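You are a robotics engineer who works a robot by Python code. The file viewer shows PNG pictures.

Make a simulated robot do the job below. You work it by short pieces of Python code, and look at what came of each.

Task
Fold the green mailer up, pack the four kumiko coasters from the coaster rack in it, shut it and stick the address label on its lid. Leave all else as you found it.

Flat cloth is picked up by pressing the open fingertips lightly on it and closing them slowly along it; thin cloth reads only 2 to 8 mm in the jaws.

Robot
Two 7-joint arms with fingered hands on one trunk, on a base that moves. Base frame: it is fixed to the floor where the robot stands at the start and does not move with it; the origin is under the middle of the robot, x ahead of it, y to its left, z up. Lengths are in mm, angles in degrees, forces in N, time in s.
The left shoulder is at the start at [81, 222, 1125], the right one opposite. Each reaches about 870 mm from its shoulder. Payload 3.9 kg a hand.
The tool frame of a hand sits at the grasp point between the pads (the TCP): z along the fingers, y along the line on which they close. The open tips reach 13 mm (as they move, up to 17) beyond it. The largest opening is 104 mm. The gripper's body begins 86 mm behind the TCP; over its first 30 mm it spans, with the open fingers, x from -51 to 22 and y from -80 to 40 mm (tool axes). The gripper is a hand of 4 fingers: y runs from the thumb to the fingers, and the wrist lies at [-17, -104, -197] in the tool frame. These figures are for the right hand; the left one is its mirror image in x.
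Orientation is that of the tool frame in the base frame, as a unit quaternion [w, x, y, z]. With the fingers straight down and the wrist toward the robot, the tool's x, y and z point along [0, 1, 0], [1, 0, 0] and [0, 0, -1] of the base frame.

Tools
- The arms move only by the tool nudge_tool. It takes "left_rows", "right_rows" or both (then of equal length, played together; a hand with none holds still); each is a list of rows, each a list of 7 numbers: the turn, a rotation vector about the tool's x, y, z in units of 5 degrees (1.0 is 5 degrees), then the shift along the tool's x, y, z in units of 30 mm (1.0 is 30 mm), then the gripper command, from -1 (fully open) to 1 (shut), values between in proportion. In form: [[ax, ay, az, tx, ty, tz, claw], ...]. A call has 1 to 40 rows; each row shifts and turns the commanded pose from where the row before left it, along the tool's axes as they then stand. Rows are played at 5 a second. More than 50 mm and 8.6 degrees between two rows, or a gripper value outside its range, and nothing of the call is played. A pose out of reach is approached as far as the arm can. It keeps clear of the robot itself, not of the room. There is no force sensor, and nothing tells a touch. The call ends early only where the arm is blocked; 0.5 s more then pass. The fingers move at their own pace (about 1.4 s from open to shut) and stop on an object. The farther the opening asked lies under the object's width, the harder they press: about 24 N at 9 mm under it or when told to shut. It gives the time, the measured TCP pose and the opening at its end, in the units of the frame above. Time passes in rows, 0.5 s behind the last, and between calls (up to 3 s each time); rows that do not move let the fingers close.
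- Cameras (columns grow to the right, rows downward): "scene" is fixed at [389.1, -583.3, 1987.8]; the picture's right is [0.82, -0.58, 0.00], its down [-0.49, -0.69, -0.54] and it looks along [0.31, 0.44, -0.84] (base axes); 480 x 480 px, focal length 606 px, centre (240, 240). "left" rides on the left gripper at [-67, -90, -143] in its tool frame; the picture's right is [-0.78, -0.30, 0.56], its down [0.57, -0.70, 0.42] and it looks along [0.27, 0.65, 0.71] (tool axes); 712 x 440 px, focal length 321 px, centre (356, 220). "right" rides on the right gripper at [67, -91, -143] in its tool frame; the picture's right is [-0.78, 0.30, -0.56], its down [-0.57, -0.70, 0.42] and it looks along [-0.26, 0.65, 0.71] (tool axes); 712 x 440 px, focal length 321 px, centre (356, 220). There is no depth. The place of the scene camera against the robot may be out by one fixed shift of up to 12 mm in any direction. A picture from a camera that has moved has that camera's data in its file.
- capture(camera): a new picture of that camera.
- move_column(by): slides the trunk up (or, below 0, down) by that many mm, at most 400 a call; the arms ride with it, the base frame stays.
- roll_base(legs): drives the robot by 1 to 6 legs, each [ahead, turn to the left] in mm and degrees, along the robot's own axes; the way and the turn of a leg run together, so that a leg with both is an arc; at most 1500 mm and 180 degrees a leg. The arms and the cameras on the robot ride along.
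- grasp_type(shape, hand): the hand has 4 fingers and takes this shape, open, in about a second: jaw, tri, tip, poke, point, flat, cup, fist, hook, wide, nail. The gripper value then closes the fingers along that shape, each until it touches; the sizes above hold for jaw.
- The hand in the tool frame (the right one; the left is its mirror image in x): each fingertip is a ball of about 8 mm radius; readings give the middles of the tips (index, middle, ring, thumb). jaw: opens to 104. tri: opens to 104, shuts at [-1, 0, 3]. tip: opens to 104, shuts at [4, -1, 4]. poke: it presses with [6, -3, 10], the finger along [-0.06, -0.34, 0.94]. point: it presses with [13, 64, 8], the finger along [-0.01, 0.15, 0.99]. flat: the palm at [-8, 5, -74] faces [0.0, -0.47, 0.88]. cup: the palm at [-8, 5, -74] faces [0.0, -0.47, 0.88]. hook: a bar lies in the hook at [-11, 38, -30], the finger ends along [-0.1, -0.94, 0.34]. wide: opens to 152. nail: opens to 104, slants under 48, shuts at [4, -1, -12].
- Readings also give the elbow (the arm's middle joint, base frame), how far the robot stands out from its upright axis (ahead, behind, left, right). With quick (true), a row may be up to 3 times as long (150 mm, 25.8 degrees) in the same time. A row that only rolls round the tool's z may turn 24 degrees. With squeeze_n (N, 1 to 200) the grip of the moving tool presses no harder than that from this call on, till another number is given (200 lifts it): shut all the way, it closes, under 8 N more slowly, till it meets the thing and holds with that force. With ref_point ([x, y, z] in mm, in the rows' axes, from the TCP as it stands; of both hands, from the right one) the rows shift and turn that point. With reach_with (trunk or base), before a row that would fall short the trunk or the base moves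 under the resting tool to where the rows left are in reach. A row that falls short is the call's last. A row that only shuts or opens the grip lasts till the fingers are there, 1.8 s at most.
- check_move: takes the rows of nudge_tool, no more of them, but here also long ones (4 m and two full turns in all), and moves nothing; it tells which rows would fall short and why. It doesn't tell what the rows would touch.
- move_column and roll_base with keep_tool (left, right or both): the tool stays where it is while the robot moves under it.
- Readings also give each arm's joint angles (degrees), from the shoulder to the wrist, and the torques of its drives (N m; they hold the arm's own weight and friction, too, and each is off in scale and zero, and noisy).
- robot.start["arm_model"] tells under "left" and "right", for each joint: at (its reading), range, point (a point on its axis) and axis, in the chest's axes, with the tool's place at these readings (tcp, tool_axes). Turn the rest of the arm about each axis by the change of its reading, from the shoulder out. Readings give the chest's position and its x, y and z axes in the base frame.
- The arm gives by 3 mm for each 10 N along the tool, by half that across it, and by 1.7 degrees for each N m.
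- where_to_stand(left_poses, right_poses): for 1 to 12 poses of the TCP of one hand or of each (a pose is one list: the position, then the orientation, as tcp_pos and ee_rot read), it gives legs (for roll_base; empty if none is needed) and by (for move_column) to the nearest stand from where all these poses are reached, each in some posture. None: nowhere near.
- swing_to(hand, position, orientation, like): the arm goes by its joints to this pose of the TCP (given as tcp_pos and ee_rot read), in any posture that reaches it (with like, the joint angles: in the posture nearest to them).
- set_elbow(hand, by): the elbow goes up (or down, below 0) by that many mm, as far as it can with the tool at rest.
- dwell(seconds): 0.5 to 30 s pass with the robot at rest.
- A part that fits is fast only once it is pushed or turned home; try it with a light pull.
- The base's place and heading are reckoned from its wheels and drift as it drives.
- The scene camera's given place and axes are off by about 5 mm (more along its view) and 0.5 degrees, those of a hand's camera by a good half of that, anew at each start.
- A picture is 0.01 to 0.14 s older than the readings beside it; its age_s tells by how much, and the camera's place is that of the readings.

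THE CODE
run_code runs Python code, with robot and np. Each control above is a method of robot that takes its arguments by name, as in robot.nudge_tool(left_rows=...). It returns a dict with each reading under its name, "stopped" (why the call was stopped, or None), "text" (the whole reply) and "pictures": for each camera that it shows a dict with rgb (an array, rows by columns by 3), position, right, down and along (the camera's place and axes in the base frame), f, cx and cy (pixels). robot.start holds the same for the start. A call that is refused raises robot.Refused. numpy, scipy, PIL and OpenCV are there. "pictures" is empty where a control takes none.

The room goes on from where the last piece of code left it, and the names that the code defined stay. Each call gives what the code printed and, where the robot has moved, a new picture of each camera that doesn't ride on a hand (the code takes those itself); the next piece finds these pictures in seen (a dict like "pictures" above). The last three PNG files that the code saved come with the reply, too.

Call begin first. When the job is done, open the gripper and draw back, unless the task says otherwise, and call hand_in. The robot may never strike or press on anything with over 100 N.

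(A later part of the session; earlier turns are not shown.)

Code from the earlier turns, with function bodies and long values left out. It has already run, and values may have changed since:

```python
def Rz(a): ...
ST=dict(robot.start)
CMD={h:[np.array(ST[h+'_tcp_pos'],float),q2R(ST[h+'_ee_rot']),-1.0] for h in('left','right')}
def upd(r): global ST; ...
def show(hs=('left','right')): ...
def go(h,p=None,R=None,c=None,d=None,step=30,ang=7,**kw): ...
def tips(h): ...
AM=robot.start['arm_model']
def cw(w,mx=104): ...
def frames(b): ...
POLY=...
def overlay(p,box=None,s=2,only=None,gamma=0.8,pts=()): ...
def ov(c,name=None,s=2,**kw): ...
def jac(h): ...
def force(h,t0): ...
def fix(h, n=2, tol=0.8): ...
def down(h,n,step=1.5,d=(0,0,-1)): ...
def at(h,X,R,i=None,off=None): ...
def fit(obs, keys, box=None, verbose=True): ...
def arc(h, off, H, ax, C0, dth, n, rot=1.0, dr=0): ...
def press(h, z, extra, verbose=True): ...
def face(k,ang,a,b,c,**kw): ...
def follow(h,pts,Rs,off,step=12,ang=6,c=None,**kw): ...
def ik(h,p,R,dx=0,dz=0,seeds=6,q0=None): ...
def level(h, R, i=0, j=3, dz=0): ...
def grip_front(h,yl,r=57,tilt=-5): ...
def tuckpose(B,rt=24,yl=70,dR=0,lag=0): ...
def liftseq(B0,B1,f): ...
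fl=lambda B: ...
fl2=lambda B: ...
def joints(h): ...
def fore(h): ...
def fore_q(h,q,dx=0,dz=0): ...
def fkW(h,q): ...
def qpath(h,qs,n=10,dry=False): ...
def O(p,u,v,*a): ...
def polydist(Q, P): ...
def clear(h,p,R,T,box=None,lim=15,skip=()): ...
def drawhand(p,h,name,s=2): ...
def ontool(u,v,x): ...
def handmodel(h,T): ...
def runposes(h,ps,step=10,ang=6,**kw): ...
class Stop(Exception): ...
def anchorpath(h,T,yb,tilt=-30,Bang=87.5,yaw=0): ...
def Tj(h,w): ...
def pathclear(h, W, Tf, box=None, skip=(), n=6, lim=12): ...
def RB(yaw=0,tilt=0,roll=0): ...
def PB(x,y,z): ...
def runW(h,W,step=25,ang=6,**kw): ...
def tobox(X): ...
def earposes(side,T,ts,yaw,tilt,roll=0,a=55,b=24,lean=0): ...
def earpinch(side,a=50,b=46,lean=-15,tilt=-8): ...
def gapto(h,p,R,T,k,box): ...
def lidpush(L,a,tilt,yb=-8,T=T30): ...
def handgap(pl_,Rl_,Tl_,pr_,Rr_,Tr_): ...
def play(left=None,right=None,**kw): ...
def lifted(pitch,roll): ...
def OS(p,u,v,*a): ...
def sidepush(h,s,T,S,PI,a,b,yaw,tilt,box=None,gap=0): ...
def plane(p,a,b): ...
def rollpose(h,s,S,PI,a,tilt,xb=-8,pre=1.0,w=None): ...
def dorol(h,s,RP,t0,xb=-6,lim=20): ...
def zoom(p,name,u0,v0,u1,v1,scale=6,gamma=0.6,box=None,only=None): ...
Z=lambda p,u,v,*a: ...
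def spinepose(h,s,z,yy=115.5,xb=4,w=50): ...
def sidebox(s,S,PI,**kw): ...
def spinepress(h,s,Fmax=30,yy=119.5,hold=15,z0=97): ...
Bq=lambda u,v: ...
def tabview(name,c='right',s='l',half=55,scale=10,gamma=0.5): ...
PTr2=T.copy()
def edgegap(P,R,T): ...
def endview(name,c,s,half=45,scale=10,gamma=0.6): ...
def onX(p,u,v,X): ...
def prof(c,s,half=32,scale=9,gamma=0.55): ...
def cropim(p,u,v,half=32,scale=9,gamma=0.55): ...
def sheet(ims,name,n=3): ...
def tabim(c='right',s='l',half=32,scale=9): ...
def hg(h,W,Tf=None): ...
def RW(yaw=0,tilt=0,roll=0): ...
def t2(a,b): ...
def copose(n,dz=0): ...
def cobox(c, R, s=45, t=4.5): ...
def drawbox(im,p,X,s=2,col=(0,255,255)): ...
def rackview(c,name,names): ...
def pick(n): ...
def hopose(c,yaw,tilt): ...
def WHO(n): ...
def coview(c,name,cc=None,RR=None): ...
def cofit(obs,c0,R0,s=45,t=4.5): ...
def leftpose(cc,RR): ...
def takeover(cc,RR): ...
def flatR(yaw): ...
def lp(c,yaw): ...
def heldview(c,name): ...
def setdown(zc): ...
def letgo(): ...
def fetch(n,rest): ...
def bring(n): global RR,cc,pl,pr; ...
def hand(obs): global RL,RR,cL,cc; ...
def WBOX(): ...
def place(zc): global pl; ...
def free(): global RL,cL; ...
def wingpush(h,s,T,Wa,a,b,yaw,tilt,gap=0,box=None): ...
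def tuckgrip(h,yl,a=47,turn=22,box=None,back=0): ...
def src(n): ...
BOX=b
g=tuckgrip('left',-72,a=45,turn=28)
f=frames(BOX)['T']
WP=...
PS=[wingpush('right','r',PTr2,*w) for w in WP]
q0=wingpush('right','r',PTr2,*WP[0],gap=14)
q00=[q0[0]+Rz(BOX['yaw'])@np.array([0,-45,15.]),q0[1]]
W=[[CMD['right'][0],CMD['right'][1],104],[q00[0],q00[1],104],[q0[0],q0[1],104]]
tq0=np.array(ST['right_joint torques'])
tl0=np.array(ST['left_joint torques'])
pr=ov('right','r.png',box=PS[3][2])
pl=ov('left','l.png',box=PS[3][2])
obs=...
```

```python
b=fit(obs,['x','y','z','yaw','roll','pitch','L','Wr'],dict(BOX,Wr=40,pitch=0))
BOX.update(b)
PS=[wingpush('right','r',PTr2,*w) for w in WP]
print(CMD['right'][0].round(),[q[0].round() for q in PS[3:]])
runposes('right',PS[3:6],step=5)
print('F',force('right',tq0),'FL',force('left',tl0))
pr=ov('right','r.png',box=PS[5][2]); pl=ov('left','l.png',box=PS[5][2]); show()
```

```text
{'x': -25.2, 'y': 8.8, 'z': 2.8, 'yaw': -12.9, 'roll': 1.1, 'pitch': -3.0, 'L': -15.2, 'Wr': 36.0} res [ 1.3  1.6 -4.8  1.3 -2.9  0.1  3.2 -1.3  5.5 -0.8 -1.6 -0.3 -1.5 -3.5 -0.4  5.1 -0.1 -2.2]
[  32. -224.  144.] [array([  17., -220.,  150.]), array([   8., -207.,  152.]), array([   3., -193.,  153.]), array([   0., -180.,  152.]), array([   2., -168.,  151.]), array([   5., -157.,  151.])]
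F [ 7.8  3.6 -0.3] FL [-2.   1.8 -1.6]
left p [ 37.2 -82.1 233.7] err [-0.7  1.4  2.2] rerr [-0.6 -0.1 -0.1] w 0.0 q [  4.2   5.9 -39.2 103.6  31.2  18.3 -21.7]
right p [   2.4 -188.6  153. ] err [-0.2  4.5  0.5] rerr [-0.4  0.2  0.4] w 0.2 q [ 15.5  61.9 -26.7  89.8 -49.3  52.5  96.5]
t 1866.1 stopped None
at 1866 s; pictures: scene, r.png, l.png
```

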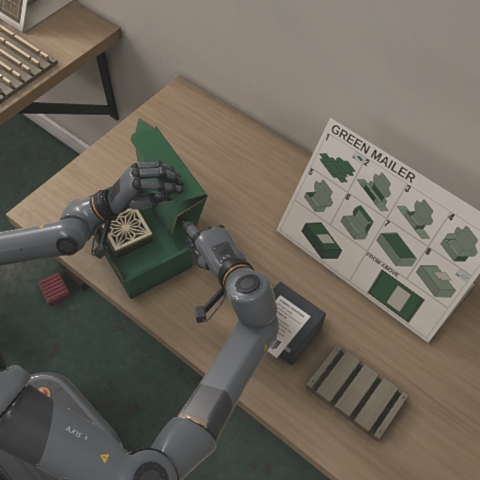

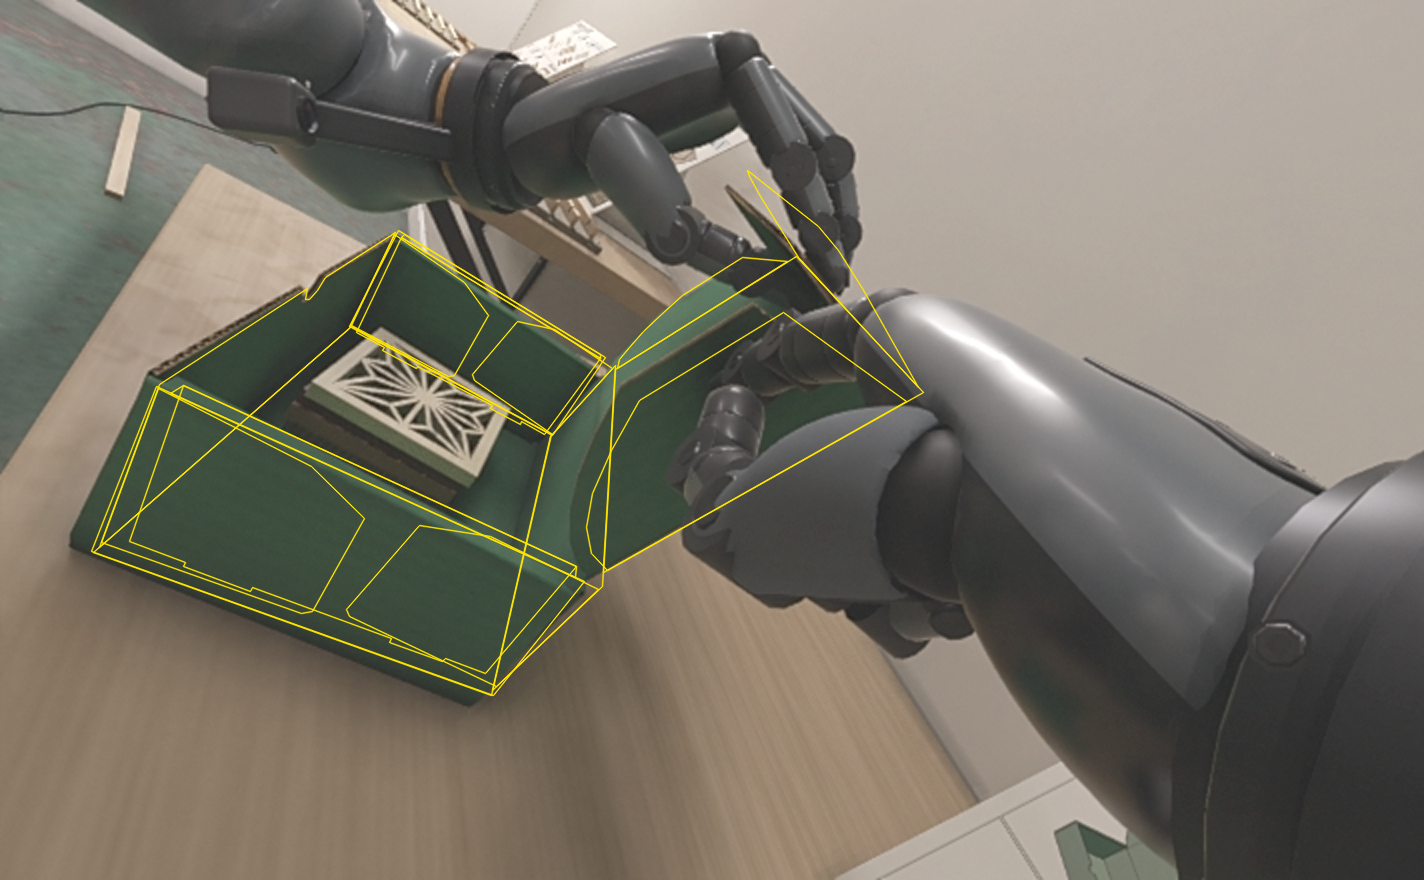

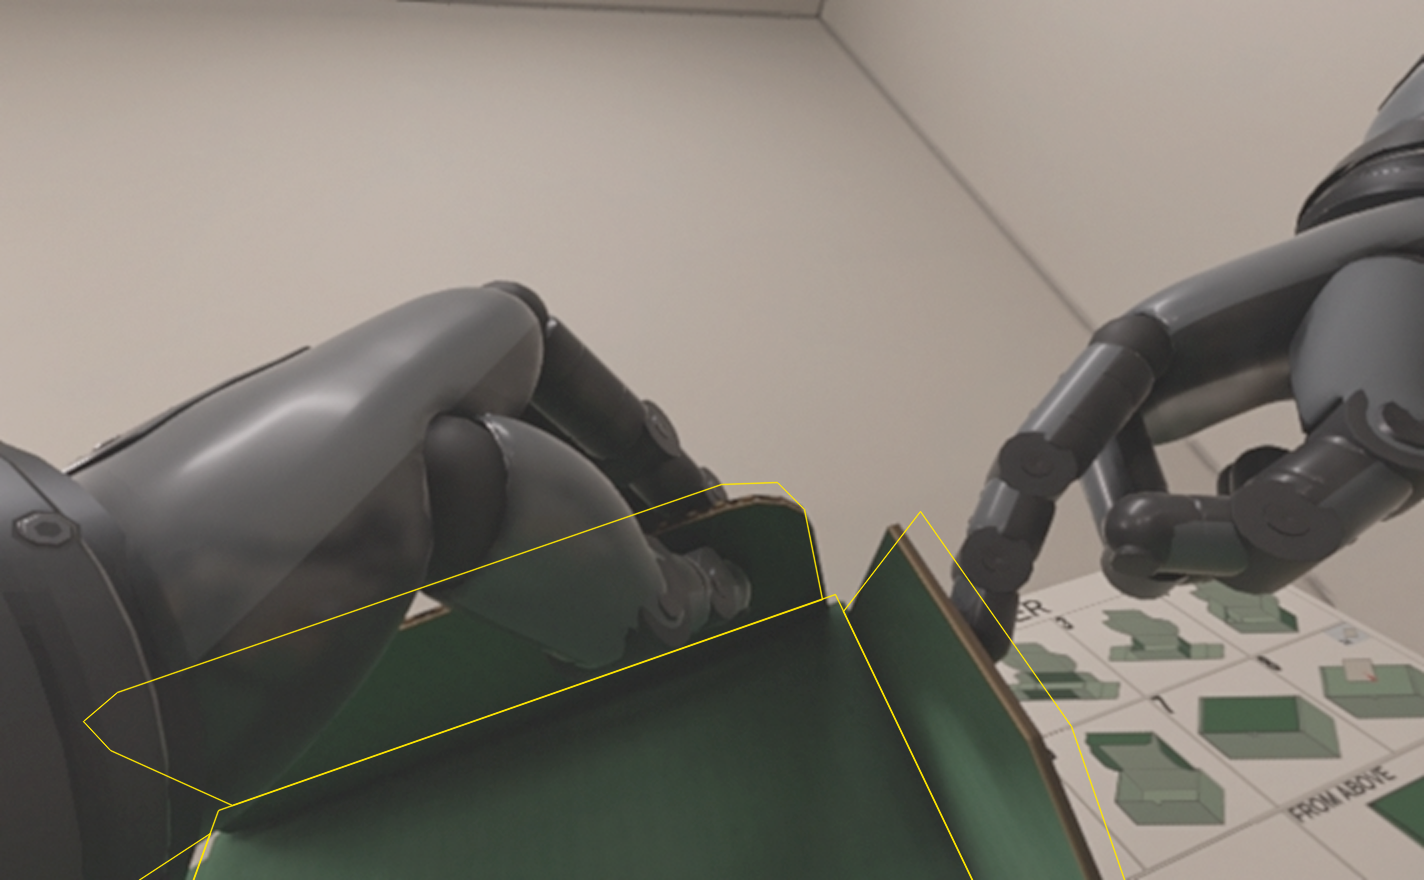

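```python
obs=[O(pr,70,545,'floor',-78,-122.2,-1.4),O(pr,470,706,'floor',78,-122.2,-1.4),O(pr,148,374,'F',76.5,120.8),O(pr,398,231,'F',76.5,-120.8),O(pr,755,307,'Wr',67.5,118.5),O(pr,615,388,'Wr',67.5,63),
O(pl,893,526,'Wr',67.5,118.5),O(pl,1032,738,'Wr',67.5,63),O(pl,835,601,'L',149.7,-109.7),O(pl,218,832,'L',148.3,109.7,1.4),O(pl,398,627,'T',69.5,-5)][:-1]
b=fit(obs,['x','y','z','yaw','roll','pitch','L','Wr'],dict(BOX,Wr=80,pitch=0))
BOX.update(b)
f=frames(BOX)['Wr']; print('tip in wing frame',((tips('right')[0]-f[:3,3])@f[:3,:3]).round(1))
PS=[wingpush('right','r',PTr2,*w) for w in WP]
print(CMD['right'][0].round(),[q[0].round() for q in PS[5:]])
```

```text
{'x': -28.8, 'y': 10.0, 'z': 0.6, 'yaw': -14.2, 'roll': 0.4, 'pitch': -1.8, 'L': -14.7, 'Wr': 81.3} res [-0.4 -1.3  2.8 -2.4 -1.9 -0.6  0.1  1.2  4.6 -3.9  4.7 -2.  -1.3 -2.1  2.8  5.2  2.3 -0.3 -0.4  0.7]
tip in wing frame [ 49.9  96.4 -10.2]
[   3. -193.  153.] [array([  -2., -191.,  150.]), array([  -5., -178.,  150.]), array([  -3., -166.,  149.]), array([   1., -155.,  148.])]
at 1866 s; pictures: none, as the robot has not moved
```

```python
runposes('right',[wingpush('right','r',PTr2,*w) for w in [(82,52,92,81,-31),(90,52,92,80,-32),(98,52,92,80,-34)]],step=4)
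pr=ov('right','r.png',box=dict(BOX,Wr=102)); pl=ov('left','l.png',box=dict(BOX,Wr=102)); show()
print('F',force('right',tq0),'FL',force('left',tl0))
```

```text
left p [ 37.4 -82.3 233.7] err [-0.4  1.3  2.2] rerr [-0.6 -0.1 -0. ] w 0.0 q [  4.2   5.9 -39.2 103.6  31.2  18.3 -21.7]
right p [  -3.  -164.3  150.5] err [-0.1  3.3  1.9] rerr [-0.4  0.2  0. ] w 96.0 q [ 11.2  59.4 -25.5  94.4 -49.3  45.6  96.3]
t 1868.2 stopped None
F [6.8 1.8 0.2] FL [-1.5  2.7 -1.5]
at 1868 s; pictures: scene, r.png, l.png
```

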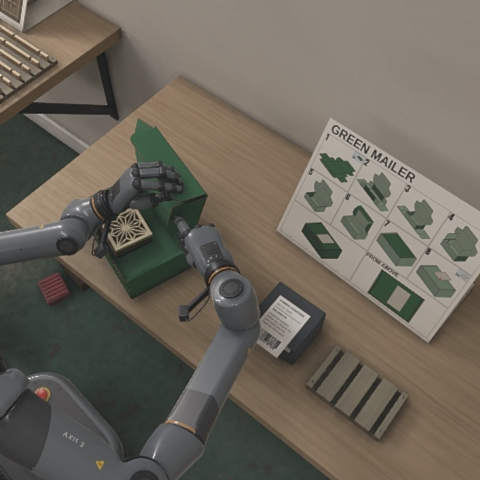

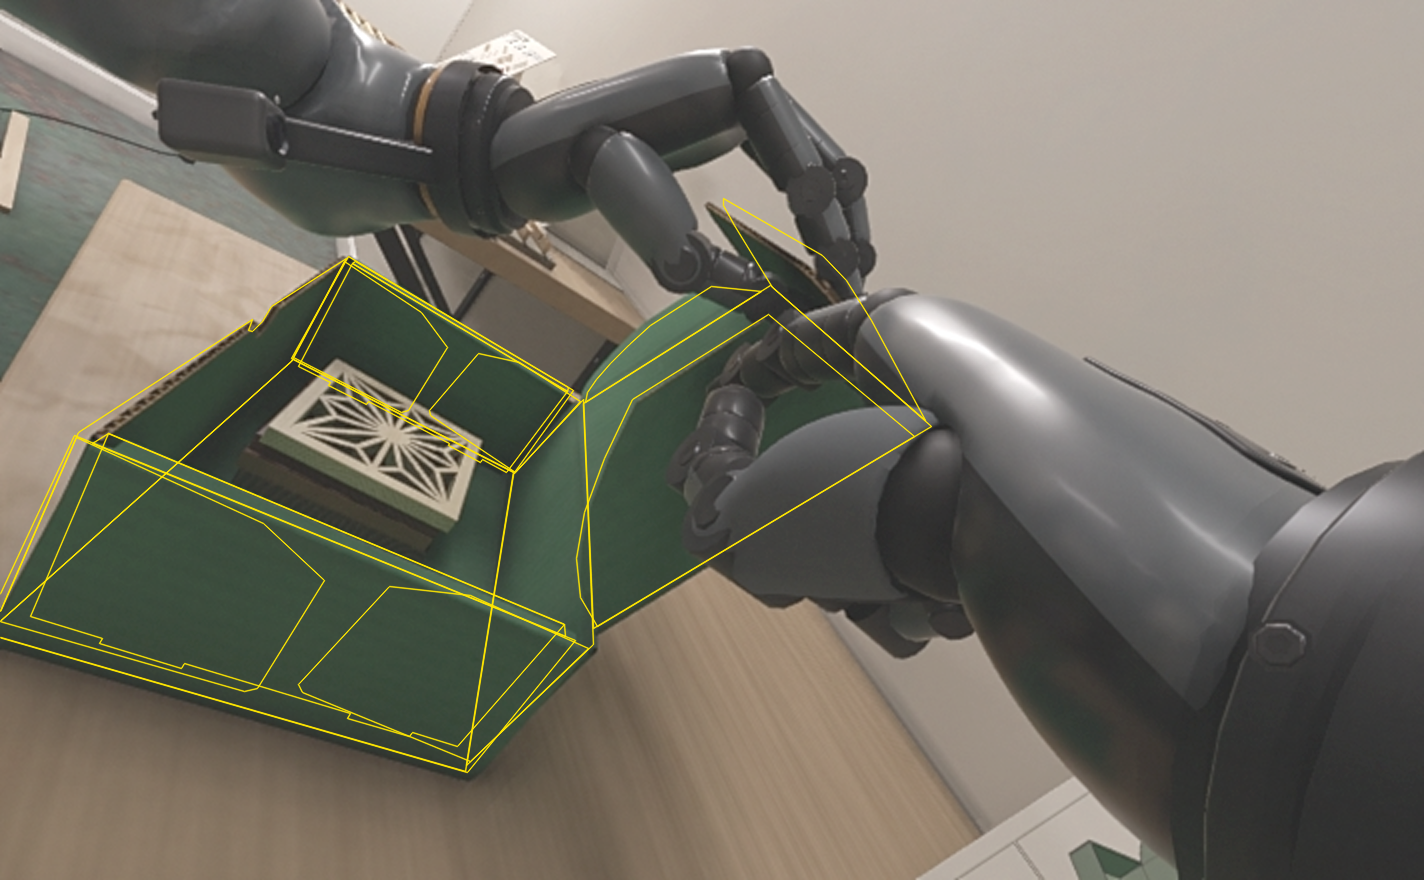

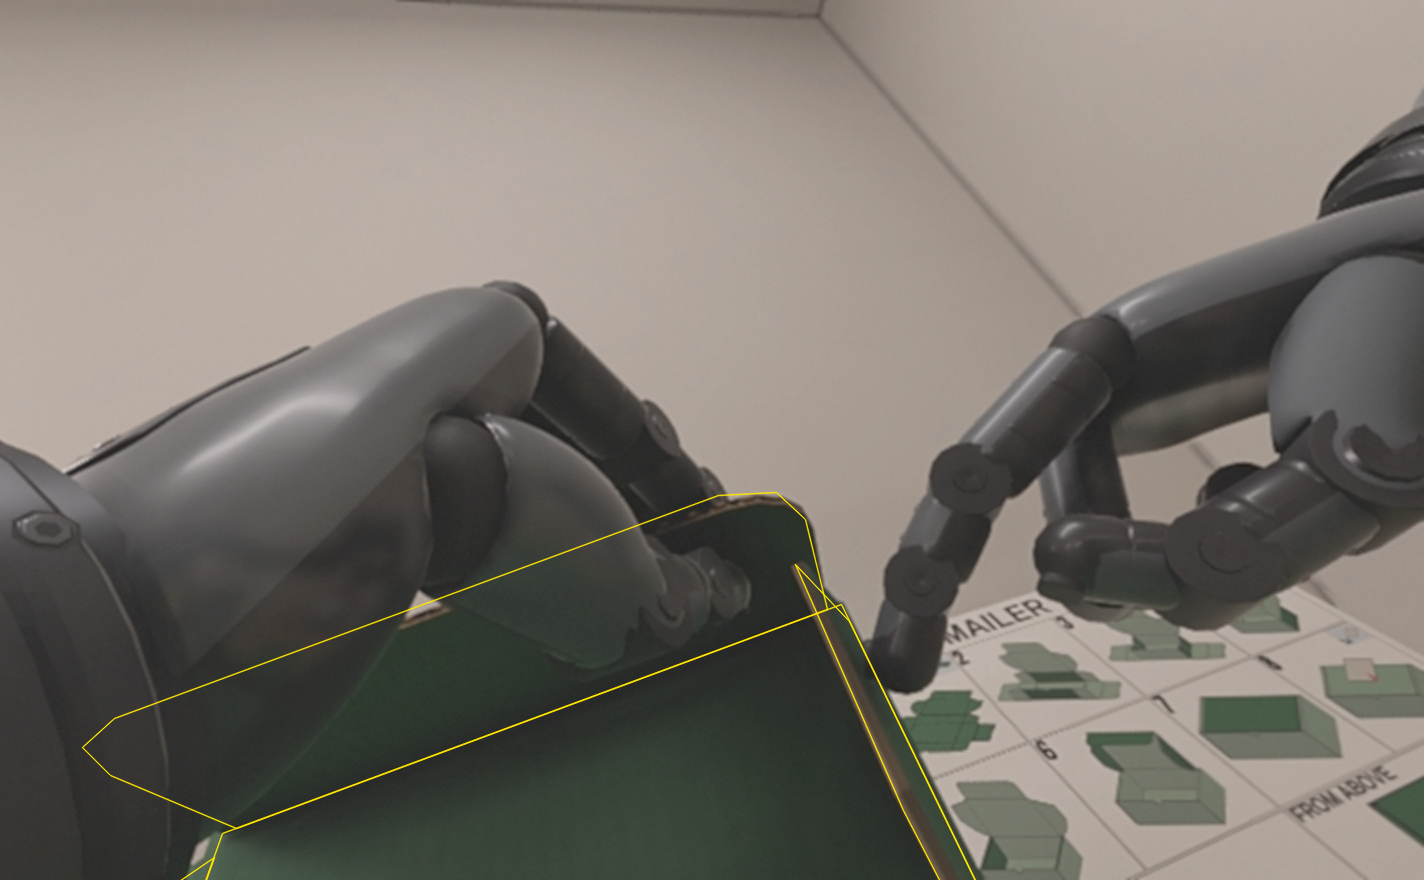

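```python
upd(robot.dwell(seconds=15))
runposes('right',[wingpush('right','r',PTr2,*w) for w in [(82,52,92,81,-31),(65,52,92,83,-29),(50,54,92,84,-28)]],step=8)
upd(robot.dwell(seconds=2))
pr=ov('right','r.png',box=dict(BOX,Wr=80)); pl=ov('left','l.png',box=dict(BOX,Wr=80)); show()
```

```text
left p [ 37.3 -82.6 233.8] err [-0.5  1.   2.3] rerr [-0.6 -0.1  0.1] w 0.0 q [  4.2   5.7 -39.2 103.6  31.1  18.3 -21.8]
right p [   4.9 -209.4  148.4] err [-1.   4.5  0.5] rerr [0.  0.1 0. ] w 95.9 q [ 16.4  63.2 -27.1  87.  -48.4  55.   95.1]
t 1887.1 stopped None
at 1887 s; pictures: scene, r.png, l.png
```

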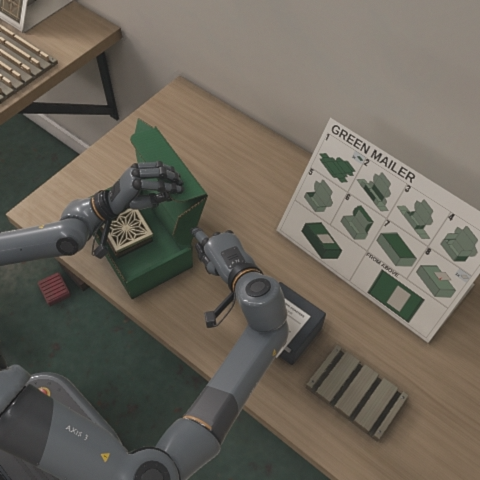

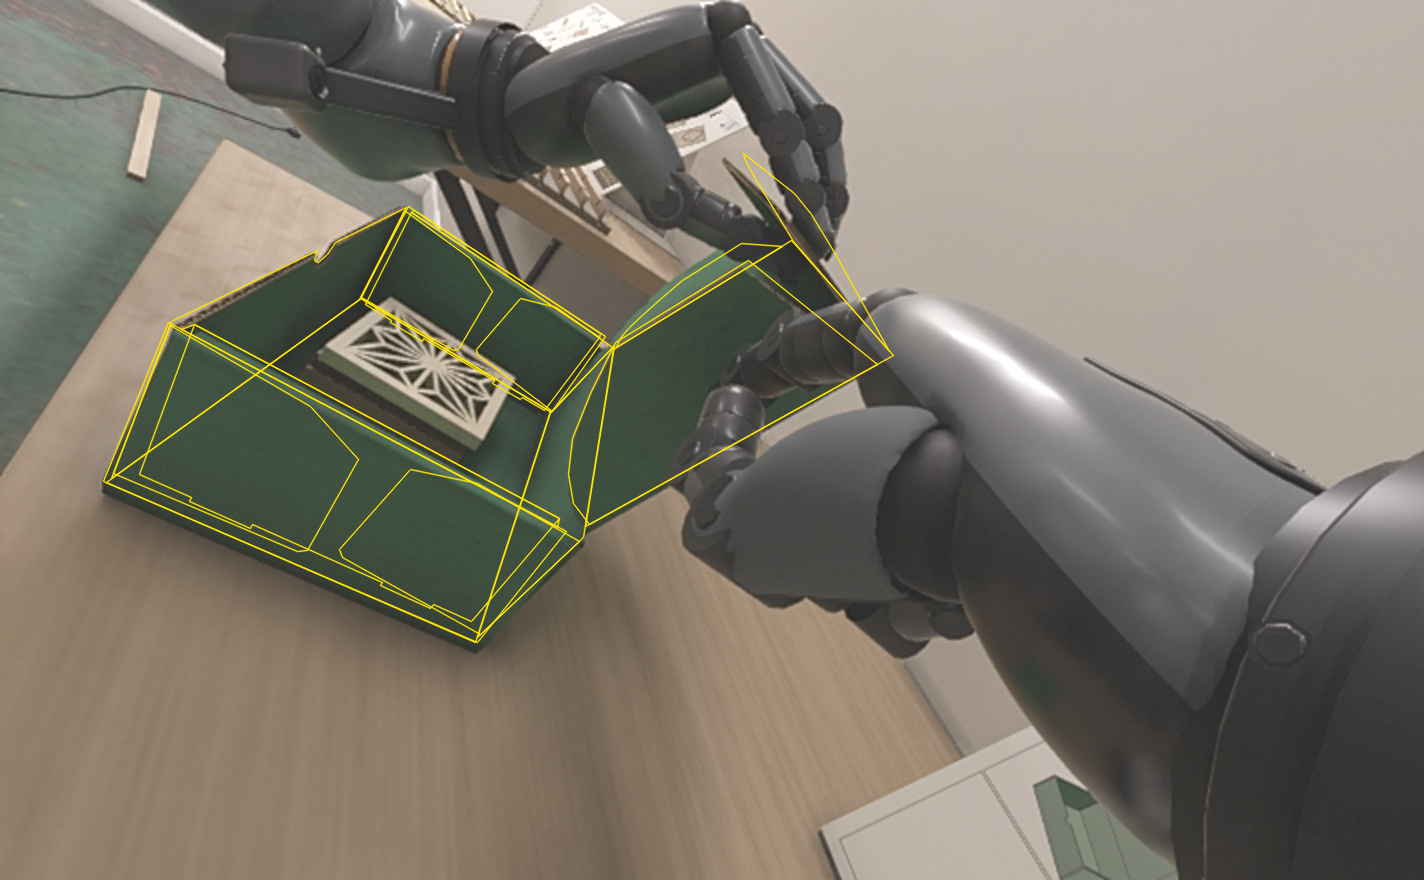

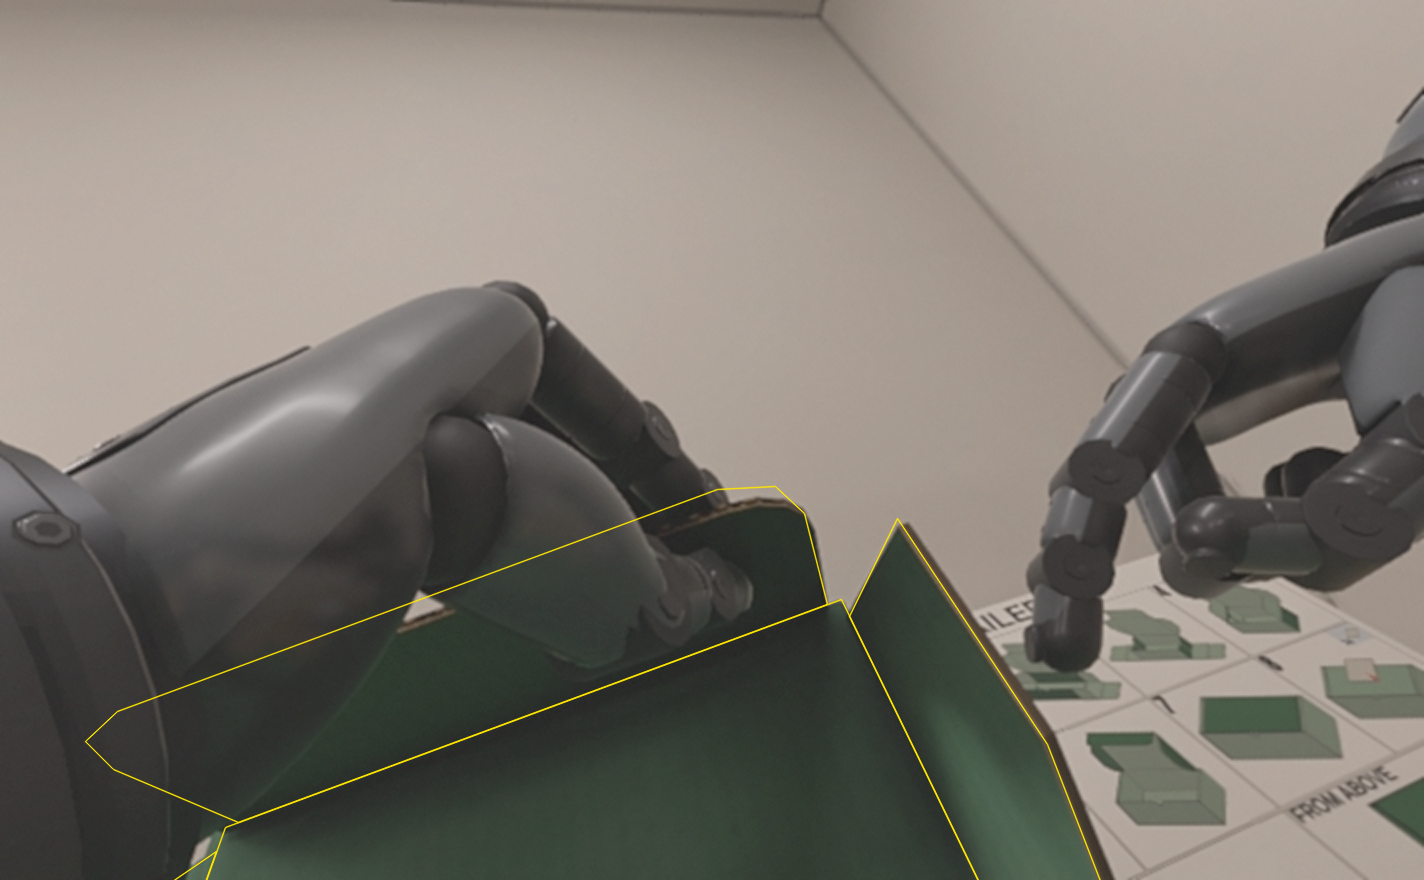

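```python
BOX['Wr']=79
p=CMD['right'][0]+Rz(BOX['yaw'])@np.array([-30,-50,50.])
W=[[CMD['right'][0],CMD['right'][1],104],[p,CMD['right'][1],104]]
pathclear('right',W,lambda w:PTr2)
go('right',p=p,step=20)
C=np.array([BOX['x'],BOX['y'],0.]); 
A=arc('left',[0,0,0],C,[0,0,1],None,22,11)
d=np.array([2.,-6,0])
A=[[a[0]+d*(i+1)/len(A),a[1],a[2]] for i,a in enumerate(A)]
e=ik('left',A[-1][0],A[-1][1],seeds=1); print(A[-1][0].round(),e[0],e[1].round(),e[2])
print(hg('left',[[CMD['left'][0],CMD['left'][1],3],[A[-1][0],A[-1][1],3]]))
play(left=A)
BOX.update(yaw=BOX['yaw']+22,x=BOX['x']+2,y=BOX['y']-6)
pr=ov('right','r.png'); pl=ov('left','l.png'); ps=ov('scene','s.png'); show()
```

```text
[ -35. -255.  198.] {} ik 0.0 49.4 fore [ -86. -460.  267.] elb [-422. -493.  324.]
[ 70. -58. 231.] 0.0 [  5.   1. -38. 104.  65.  29. -68.] 24.0
[108]
left p [ 71.  -56.4 232.4] err [1.  1.4 0.9] rerr [-0.3  0.  -0.3] w 0.0 q [ 13.8  12.2 -44.8 105.6  81.7  40.  -74. ]
right p [ -37.8 -250.4  199.3] err [-2.4  4.6  1.4] rerr [-0.1  0.   0.2] w 95.9 q [  4.9  73.5 -15.8  95.9 -42.   57.7  95.6]
t 1892.0 stopped None
at 1892 s; pictures: scene, r.png, l.png, s.png
```

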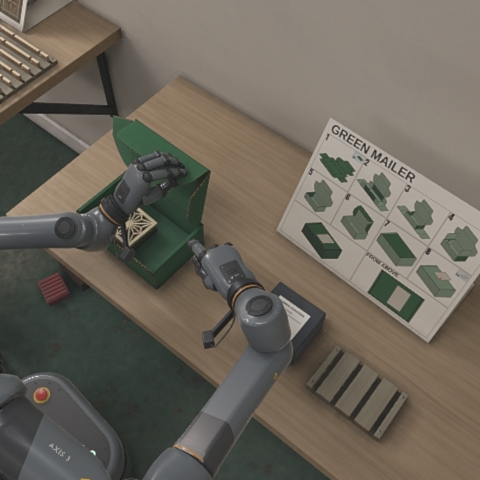

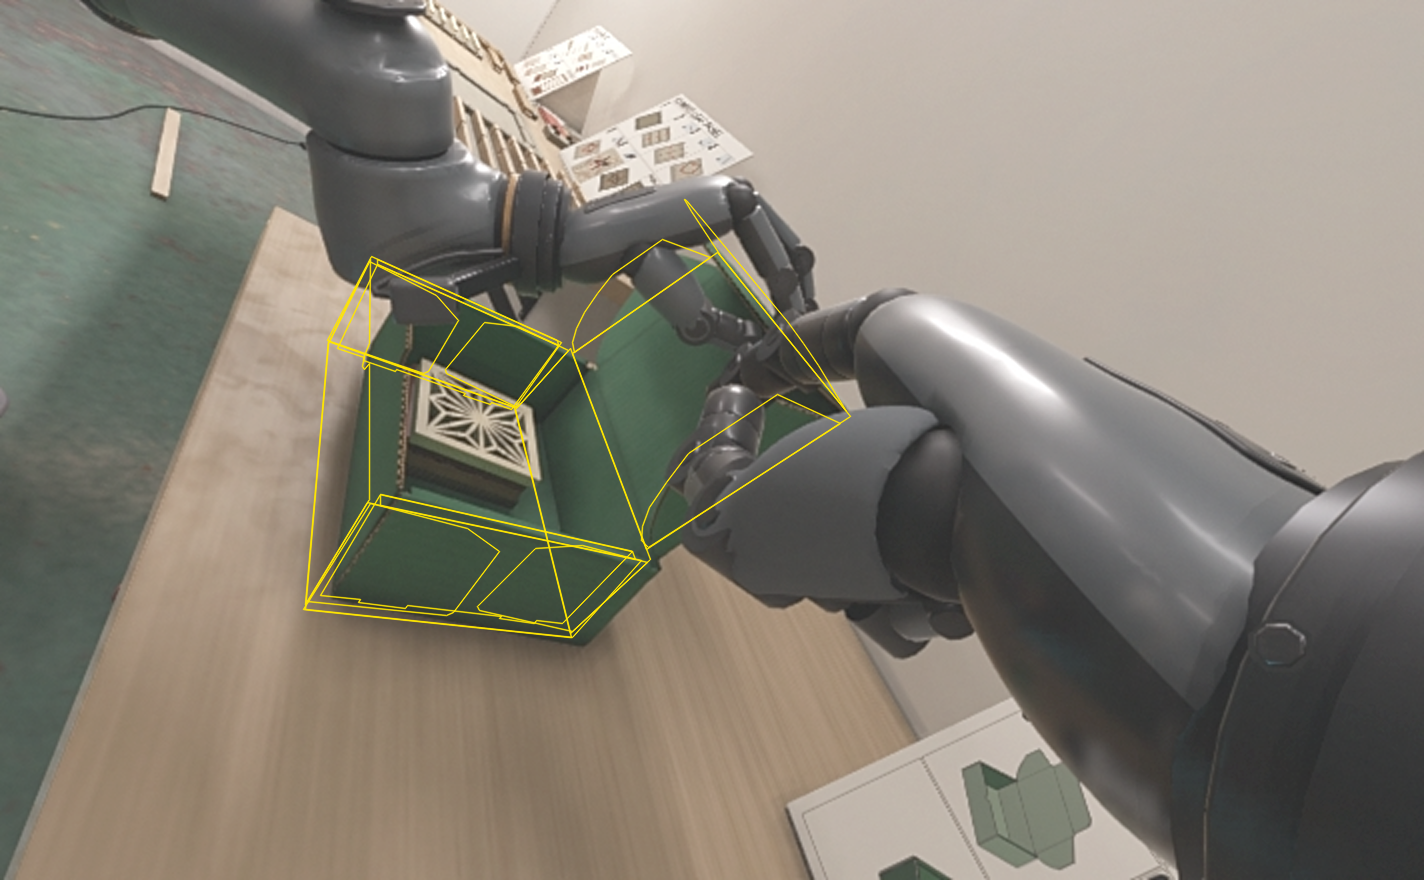

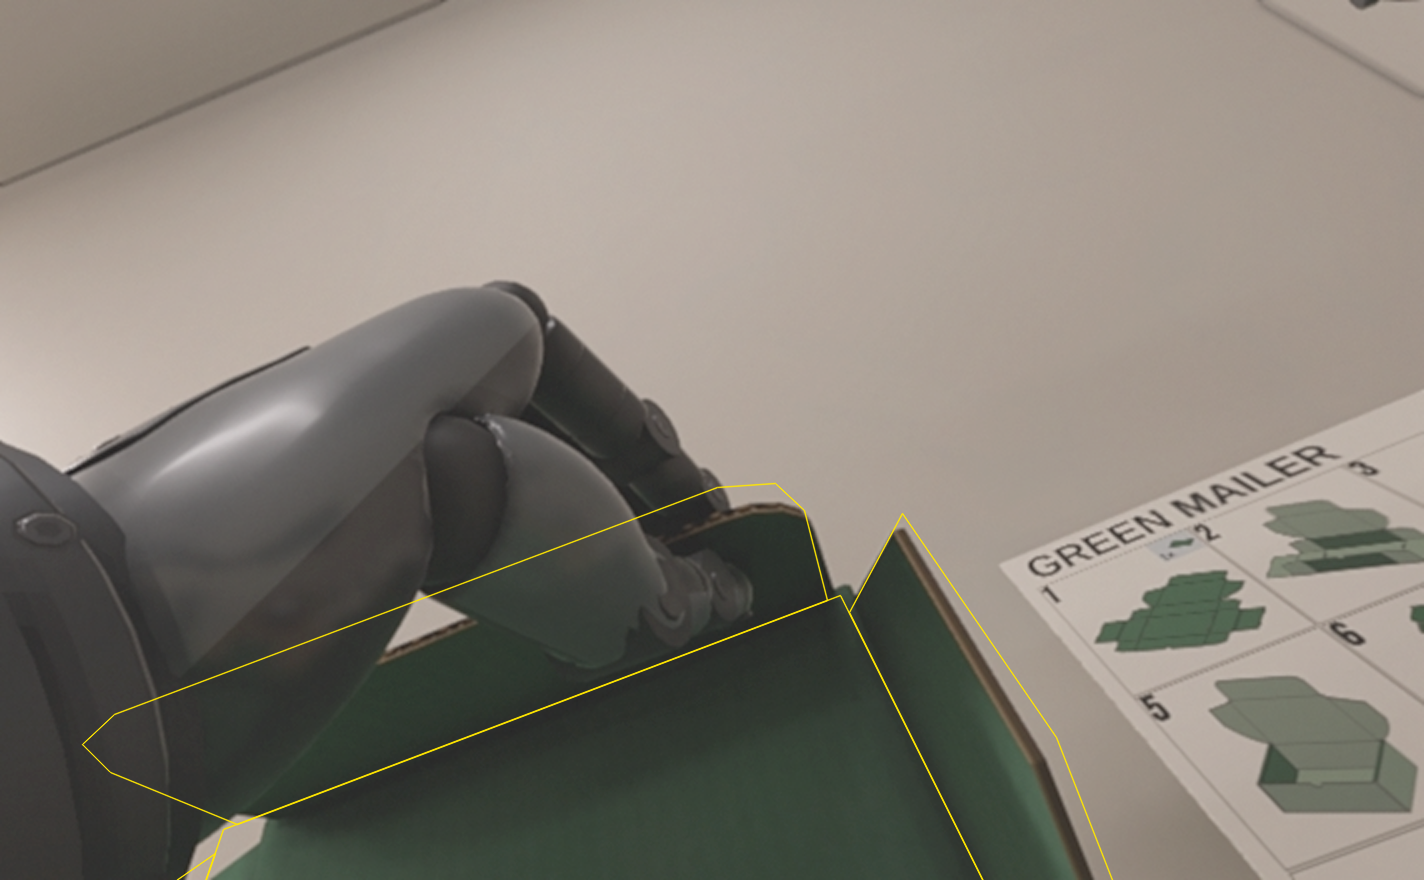

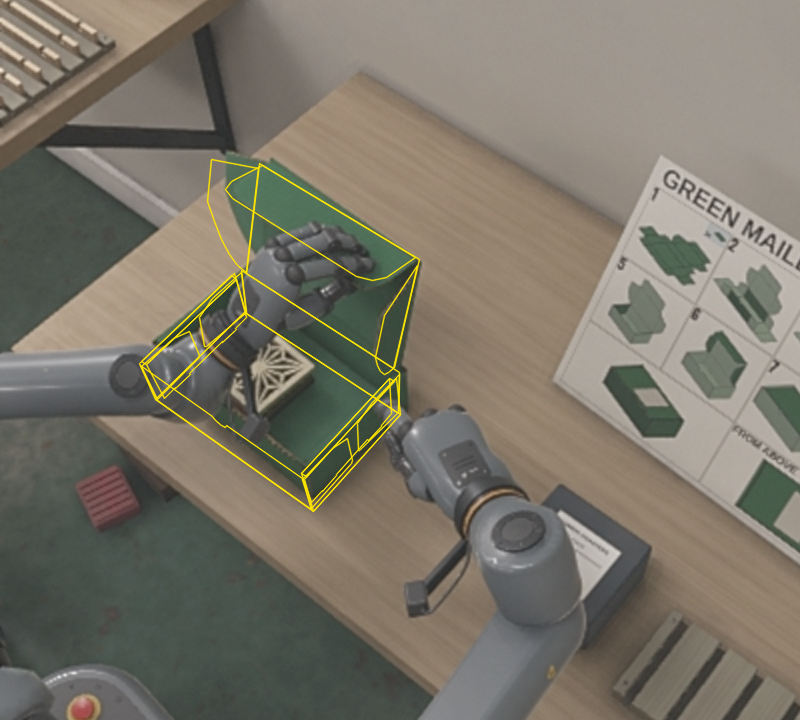

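```python
obs=[O(pr,331,603,'floor',-78,-122.2,-1.4),O(pr,582,645,'floor',78,-122.2,-1.4),O(pr,402,492,'F',76.5,120.8),O(pl,843,587,'L',149.7,-109.7),O(pl,265,820,'L',148.3,109.7,1.4),
O(pl,898,531,'Wr',67.5,118.5),O(pl,1038,762,'Wr',67.5,63),OS(ps,153,342,'F',76.5,-120.8),OS(ps,270,158,'L',149.7,109.7)]
BOX.update(pitch=0,roll=0,z=-0.5)
BOX.update(fit(obs,['x','y','yaw','L','Wr']))
C=np.array([BOX['x'],BOX['y'],0.]); da=10-BOX['yaw']
A=arc('left',[0,0,0],C,[0,0,1],None,da,4)
e=ik('left',A[-1][0],A[-1][1],seeds=1); print(A[-1][0].round(),e[0],e[1].round(),e[2])
```

```text
{'x': -11.0, 'y': 8.5, 'yaw': 4.6, 'L': -9.8, 'Wr': 80.6} res [-3.1 -0.5  0.2  1.  -1.9  1.8  3.4  5.3  1.4  7.3  0.6  4.6  3.5  8.5 -1.   2.1  1.4 -0.6]
[ 76. -50. 231.] 0.0 [ 14.   9. -44. 104.  81.  44. -78.] 32.1
at 1892 s; pictures: none, as the robot has not moved
```

```python
PTl2=PTr2*[-1,1,1]
B_keep=dict(BOX)
for yw in (4.6,9):
    BOX.update(yaw=yw,L=-7)
    g=tuckgrip('right',72,a=45,turn=28); e=ik('right',g[0],g[1],seeds=1,q0=[4,6,-39,103,31,18,-22]); print(yw,'grip',g[0].round(),e[0],e[1].round(),e[2],clear('right',g[0],g[1],Tj('right',36),skip=('T',)))
    for w in [WP[0],WP[3],WP[8]]:
        q=wingpush('left','l',PTl2,*w,gap=14 if w[0]==0 else 0); e=ik('left',q[0],q[1],seeds=1,q0=[28.6,58.5,-33.5,71.4,-48.3,68.7,88.6]); print('  ',w[0],q[0].round(),e[0],e[1].round(),e[2],[x.round() for x in fore_q('left',e[1])])
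BOX=B_keep
print(AM['left']['range'],AM['right']['range'])
```

```text
4.6 grip [ 59.  85. 230.] 0.0 [  5.   1. -36. 103.  39.  14. -32.] 24.5 {}
   0 [123. 240. 130.] 2.5 [  72.   36. -147.   18.   46.   94.   56.] 0.0 [array([103., 444., 214.]), array([-190.,  329.,  348.])]
   45 [ 59. 225. 145.] 0.0 [ 36.  54. -37.  60. -48.  75.  85.] 39.8 [array([ 43., 434., 217.]), array([-291.,  428.,  294.])]
   112 [ 38. 165. 143.] 0.0 [ 25.  53. -33.  76. -46.  59.  89.] 55.7 [array([ -1., 378., 189.]), array([-330.,  436.,  266.])]
9 grip [ 52.  90. 230.] 0.0 [  6.   4. -38. 102.  32.  15. -21.] 27.3 {}
   0 [105. 250. 130.] 0.0 [ 52.  44. -49.  28. -44.  88.  72.] 25.5 [array([ 88., 457., 206.]), array([-224.,  369.,  315.])]
   45 [ 43. 230. 145.] 0.0 [ 30.  58. -33.  69. -48.  69.  88.] 46.0 [array([ 13., 438., 217.]), array([-320.,  447.,  292.])]
   112 [ 26. 168. 143.] 0.0 [ 20.  55. -29.  83. -48.  54.  92.] 61.1 [array([-27., 379., 189.]), array([-354.,  446.,  262.])]
[[-66.0, 170.0], [-23.0, 147.0], [-147.0, 147.0], [2.0, 144.0], [-164.0, 164.0], [-115.0, 115.0], [-172.0, 172.0]] [[-66.0, 170.0], [-23.0, 147.0], [-147.0, 147.0], [2.0, 144.0], [-164.0, 164.0], [-115.0, 115.0], [-172.0, 172.0]]
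at 1892 s; pictures: none, as the robot has not moved
```

```python
C=np.array([BOX['x'],BOX['y'],0.])
A=arc('left',[0,0,0],C,[0,0,1],None,7,5); d=np.array([-10.,-4,0])
A=[[a[0]+d*(i+1)/len(A),a[1],a[2]] for i,a in enumerate(A)]
play(left=A)
BOX.update(yaw=BOX['yaw']+6,x=BOX['x']-7,y=BOX['y']-4,L=-7)
go('left',c=cw(40)); upd(robot.dwell(seconds=0.5))
p0,R0_=CMD['left'][:2]; u=Rz(BOX['yaw'])[:,0]; v=Rz(BOX['yaw'])[:,1]
W=[[p0,R0_,40],[p0-u*60+[0,0,8],R0_,40],[p0-u*90+v*150+[0,0,20],R0_,40]]
pathclear('left',W,lambda w:Tj('left',w)); print(hg('left',W))
runW('left',W[1:],step=20)
pr=ov('right','r.png'); pl=ov('left','l.png'); ps=ov('scene','s.png'); show()
```

```text
[  9. -62. 239.] {} ik 0.0 30.3 fore [-227.  -22.  215.] elb [-396.  265.  138.]
[-49.  79. 251.] {} ik 0.0 6.8 fore [-285.  110.  227.] elb [-501.  369.  167.]
[105, 113]
left p [-47.2  81.9 251.6] err [1.4 2.4 0.1] rerr [-0.6  0.2 -0.1] w 40.8 q [ -7.2  37.9 -44.1 137.5  84.5  49.9 -77.5]
right p [ -38.3 -249.8  198.6] err [-2.9  5.2  0.7] rerr [-0.1  0.   0.2] w 95.9 q [  4.9  73.4 -15.9  95.9 -42.   57.7  95.6]
t 1898.1 stopped None
at 1898 s; pictures: scene, r.png, l.png, s.png
```

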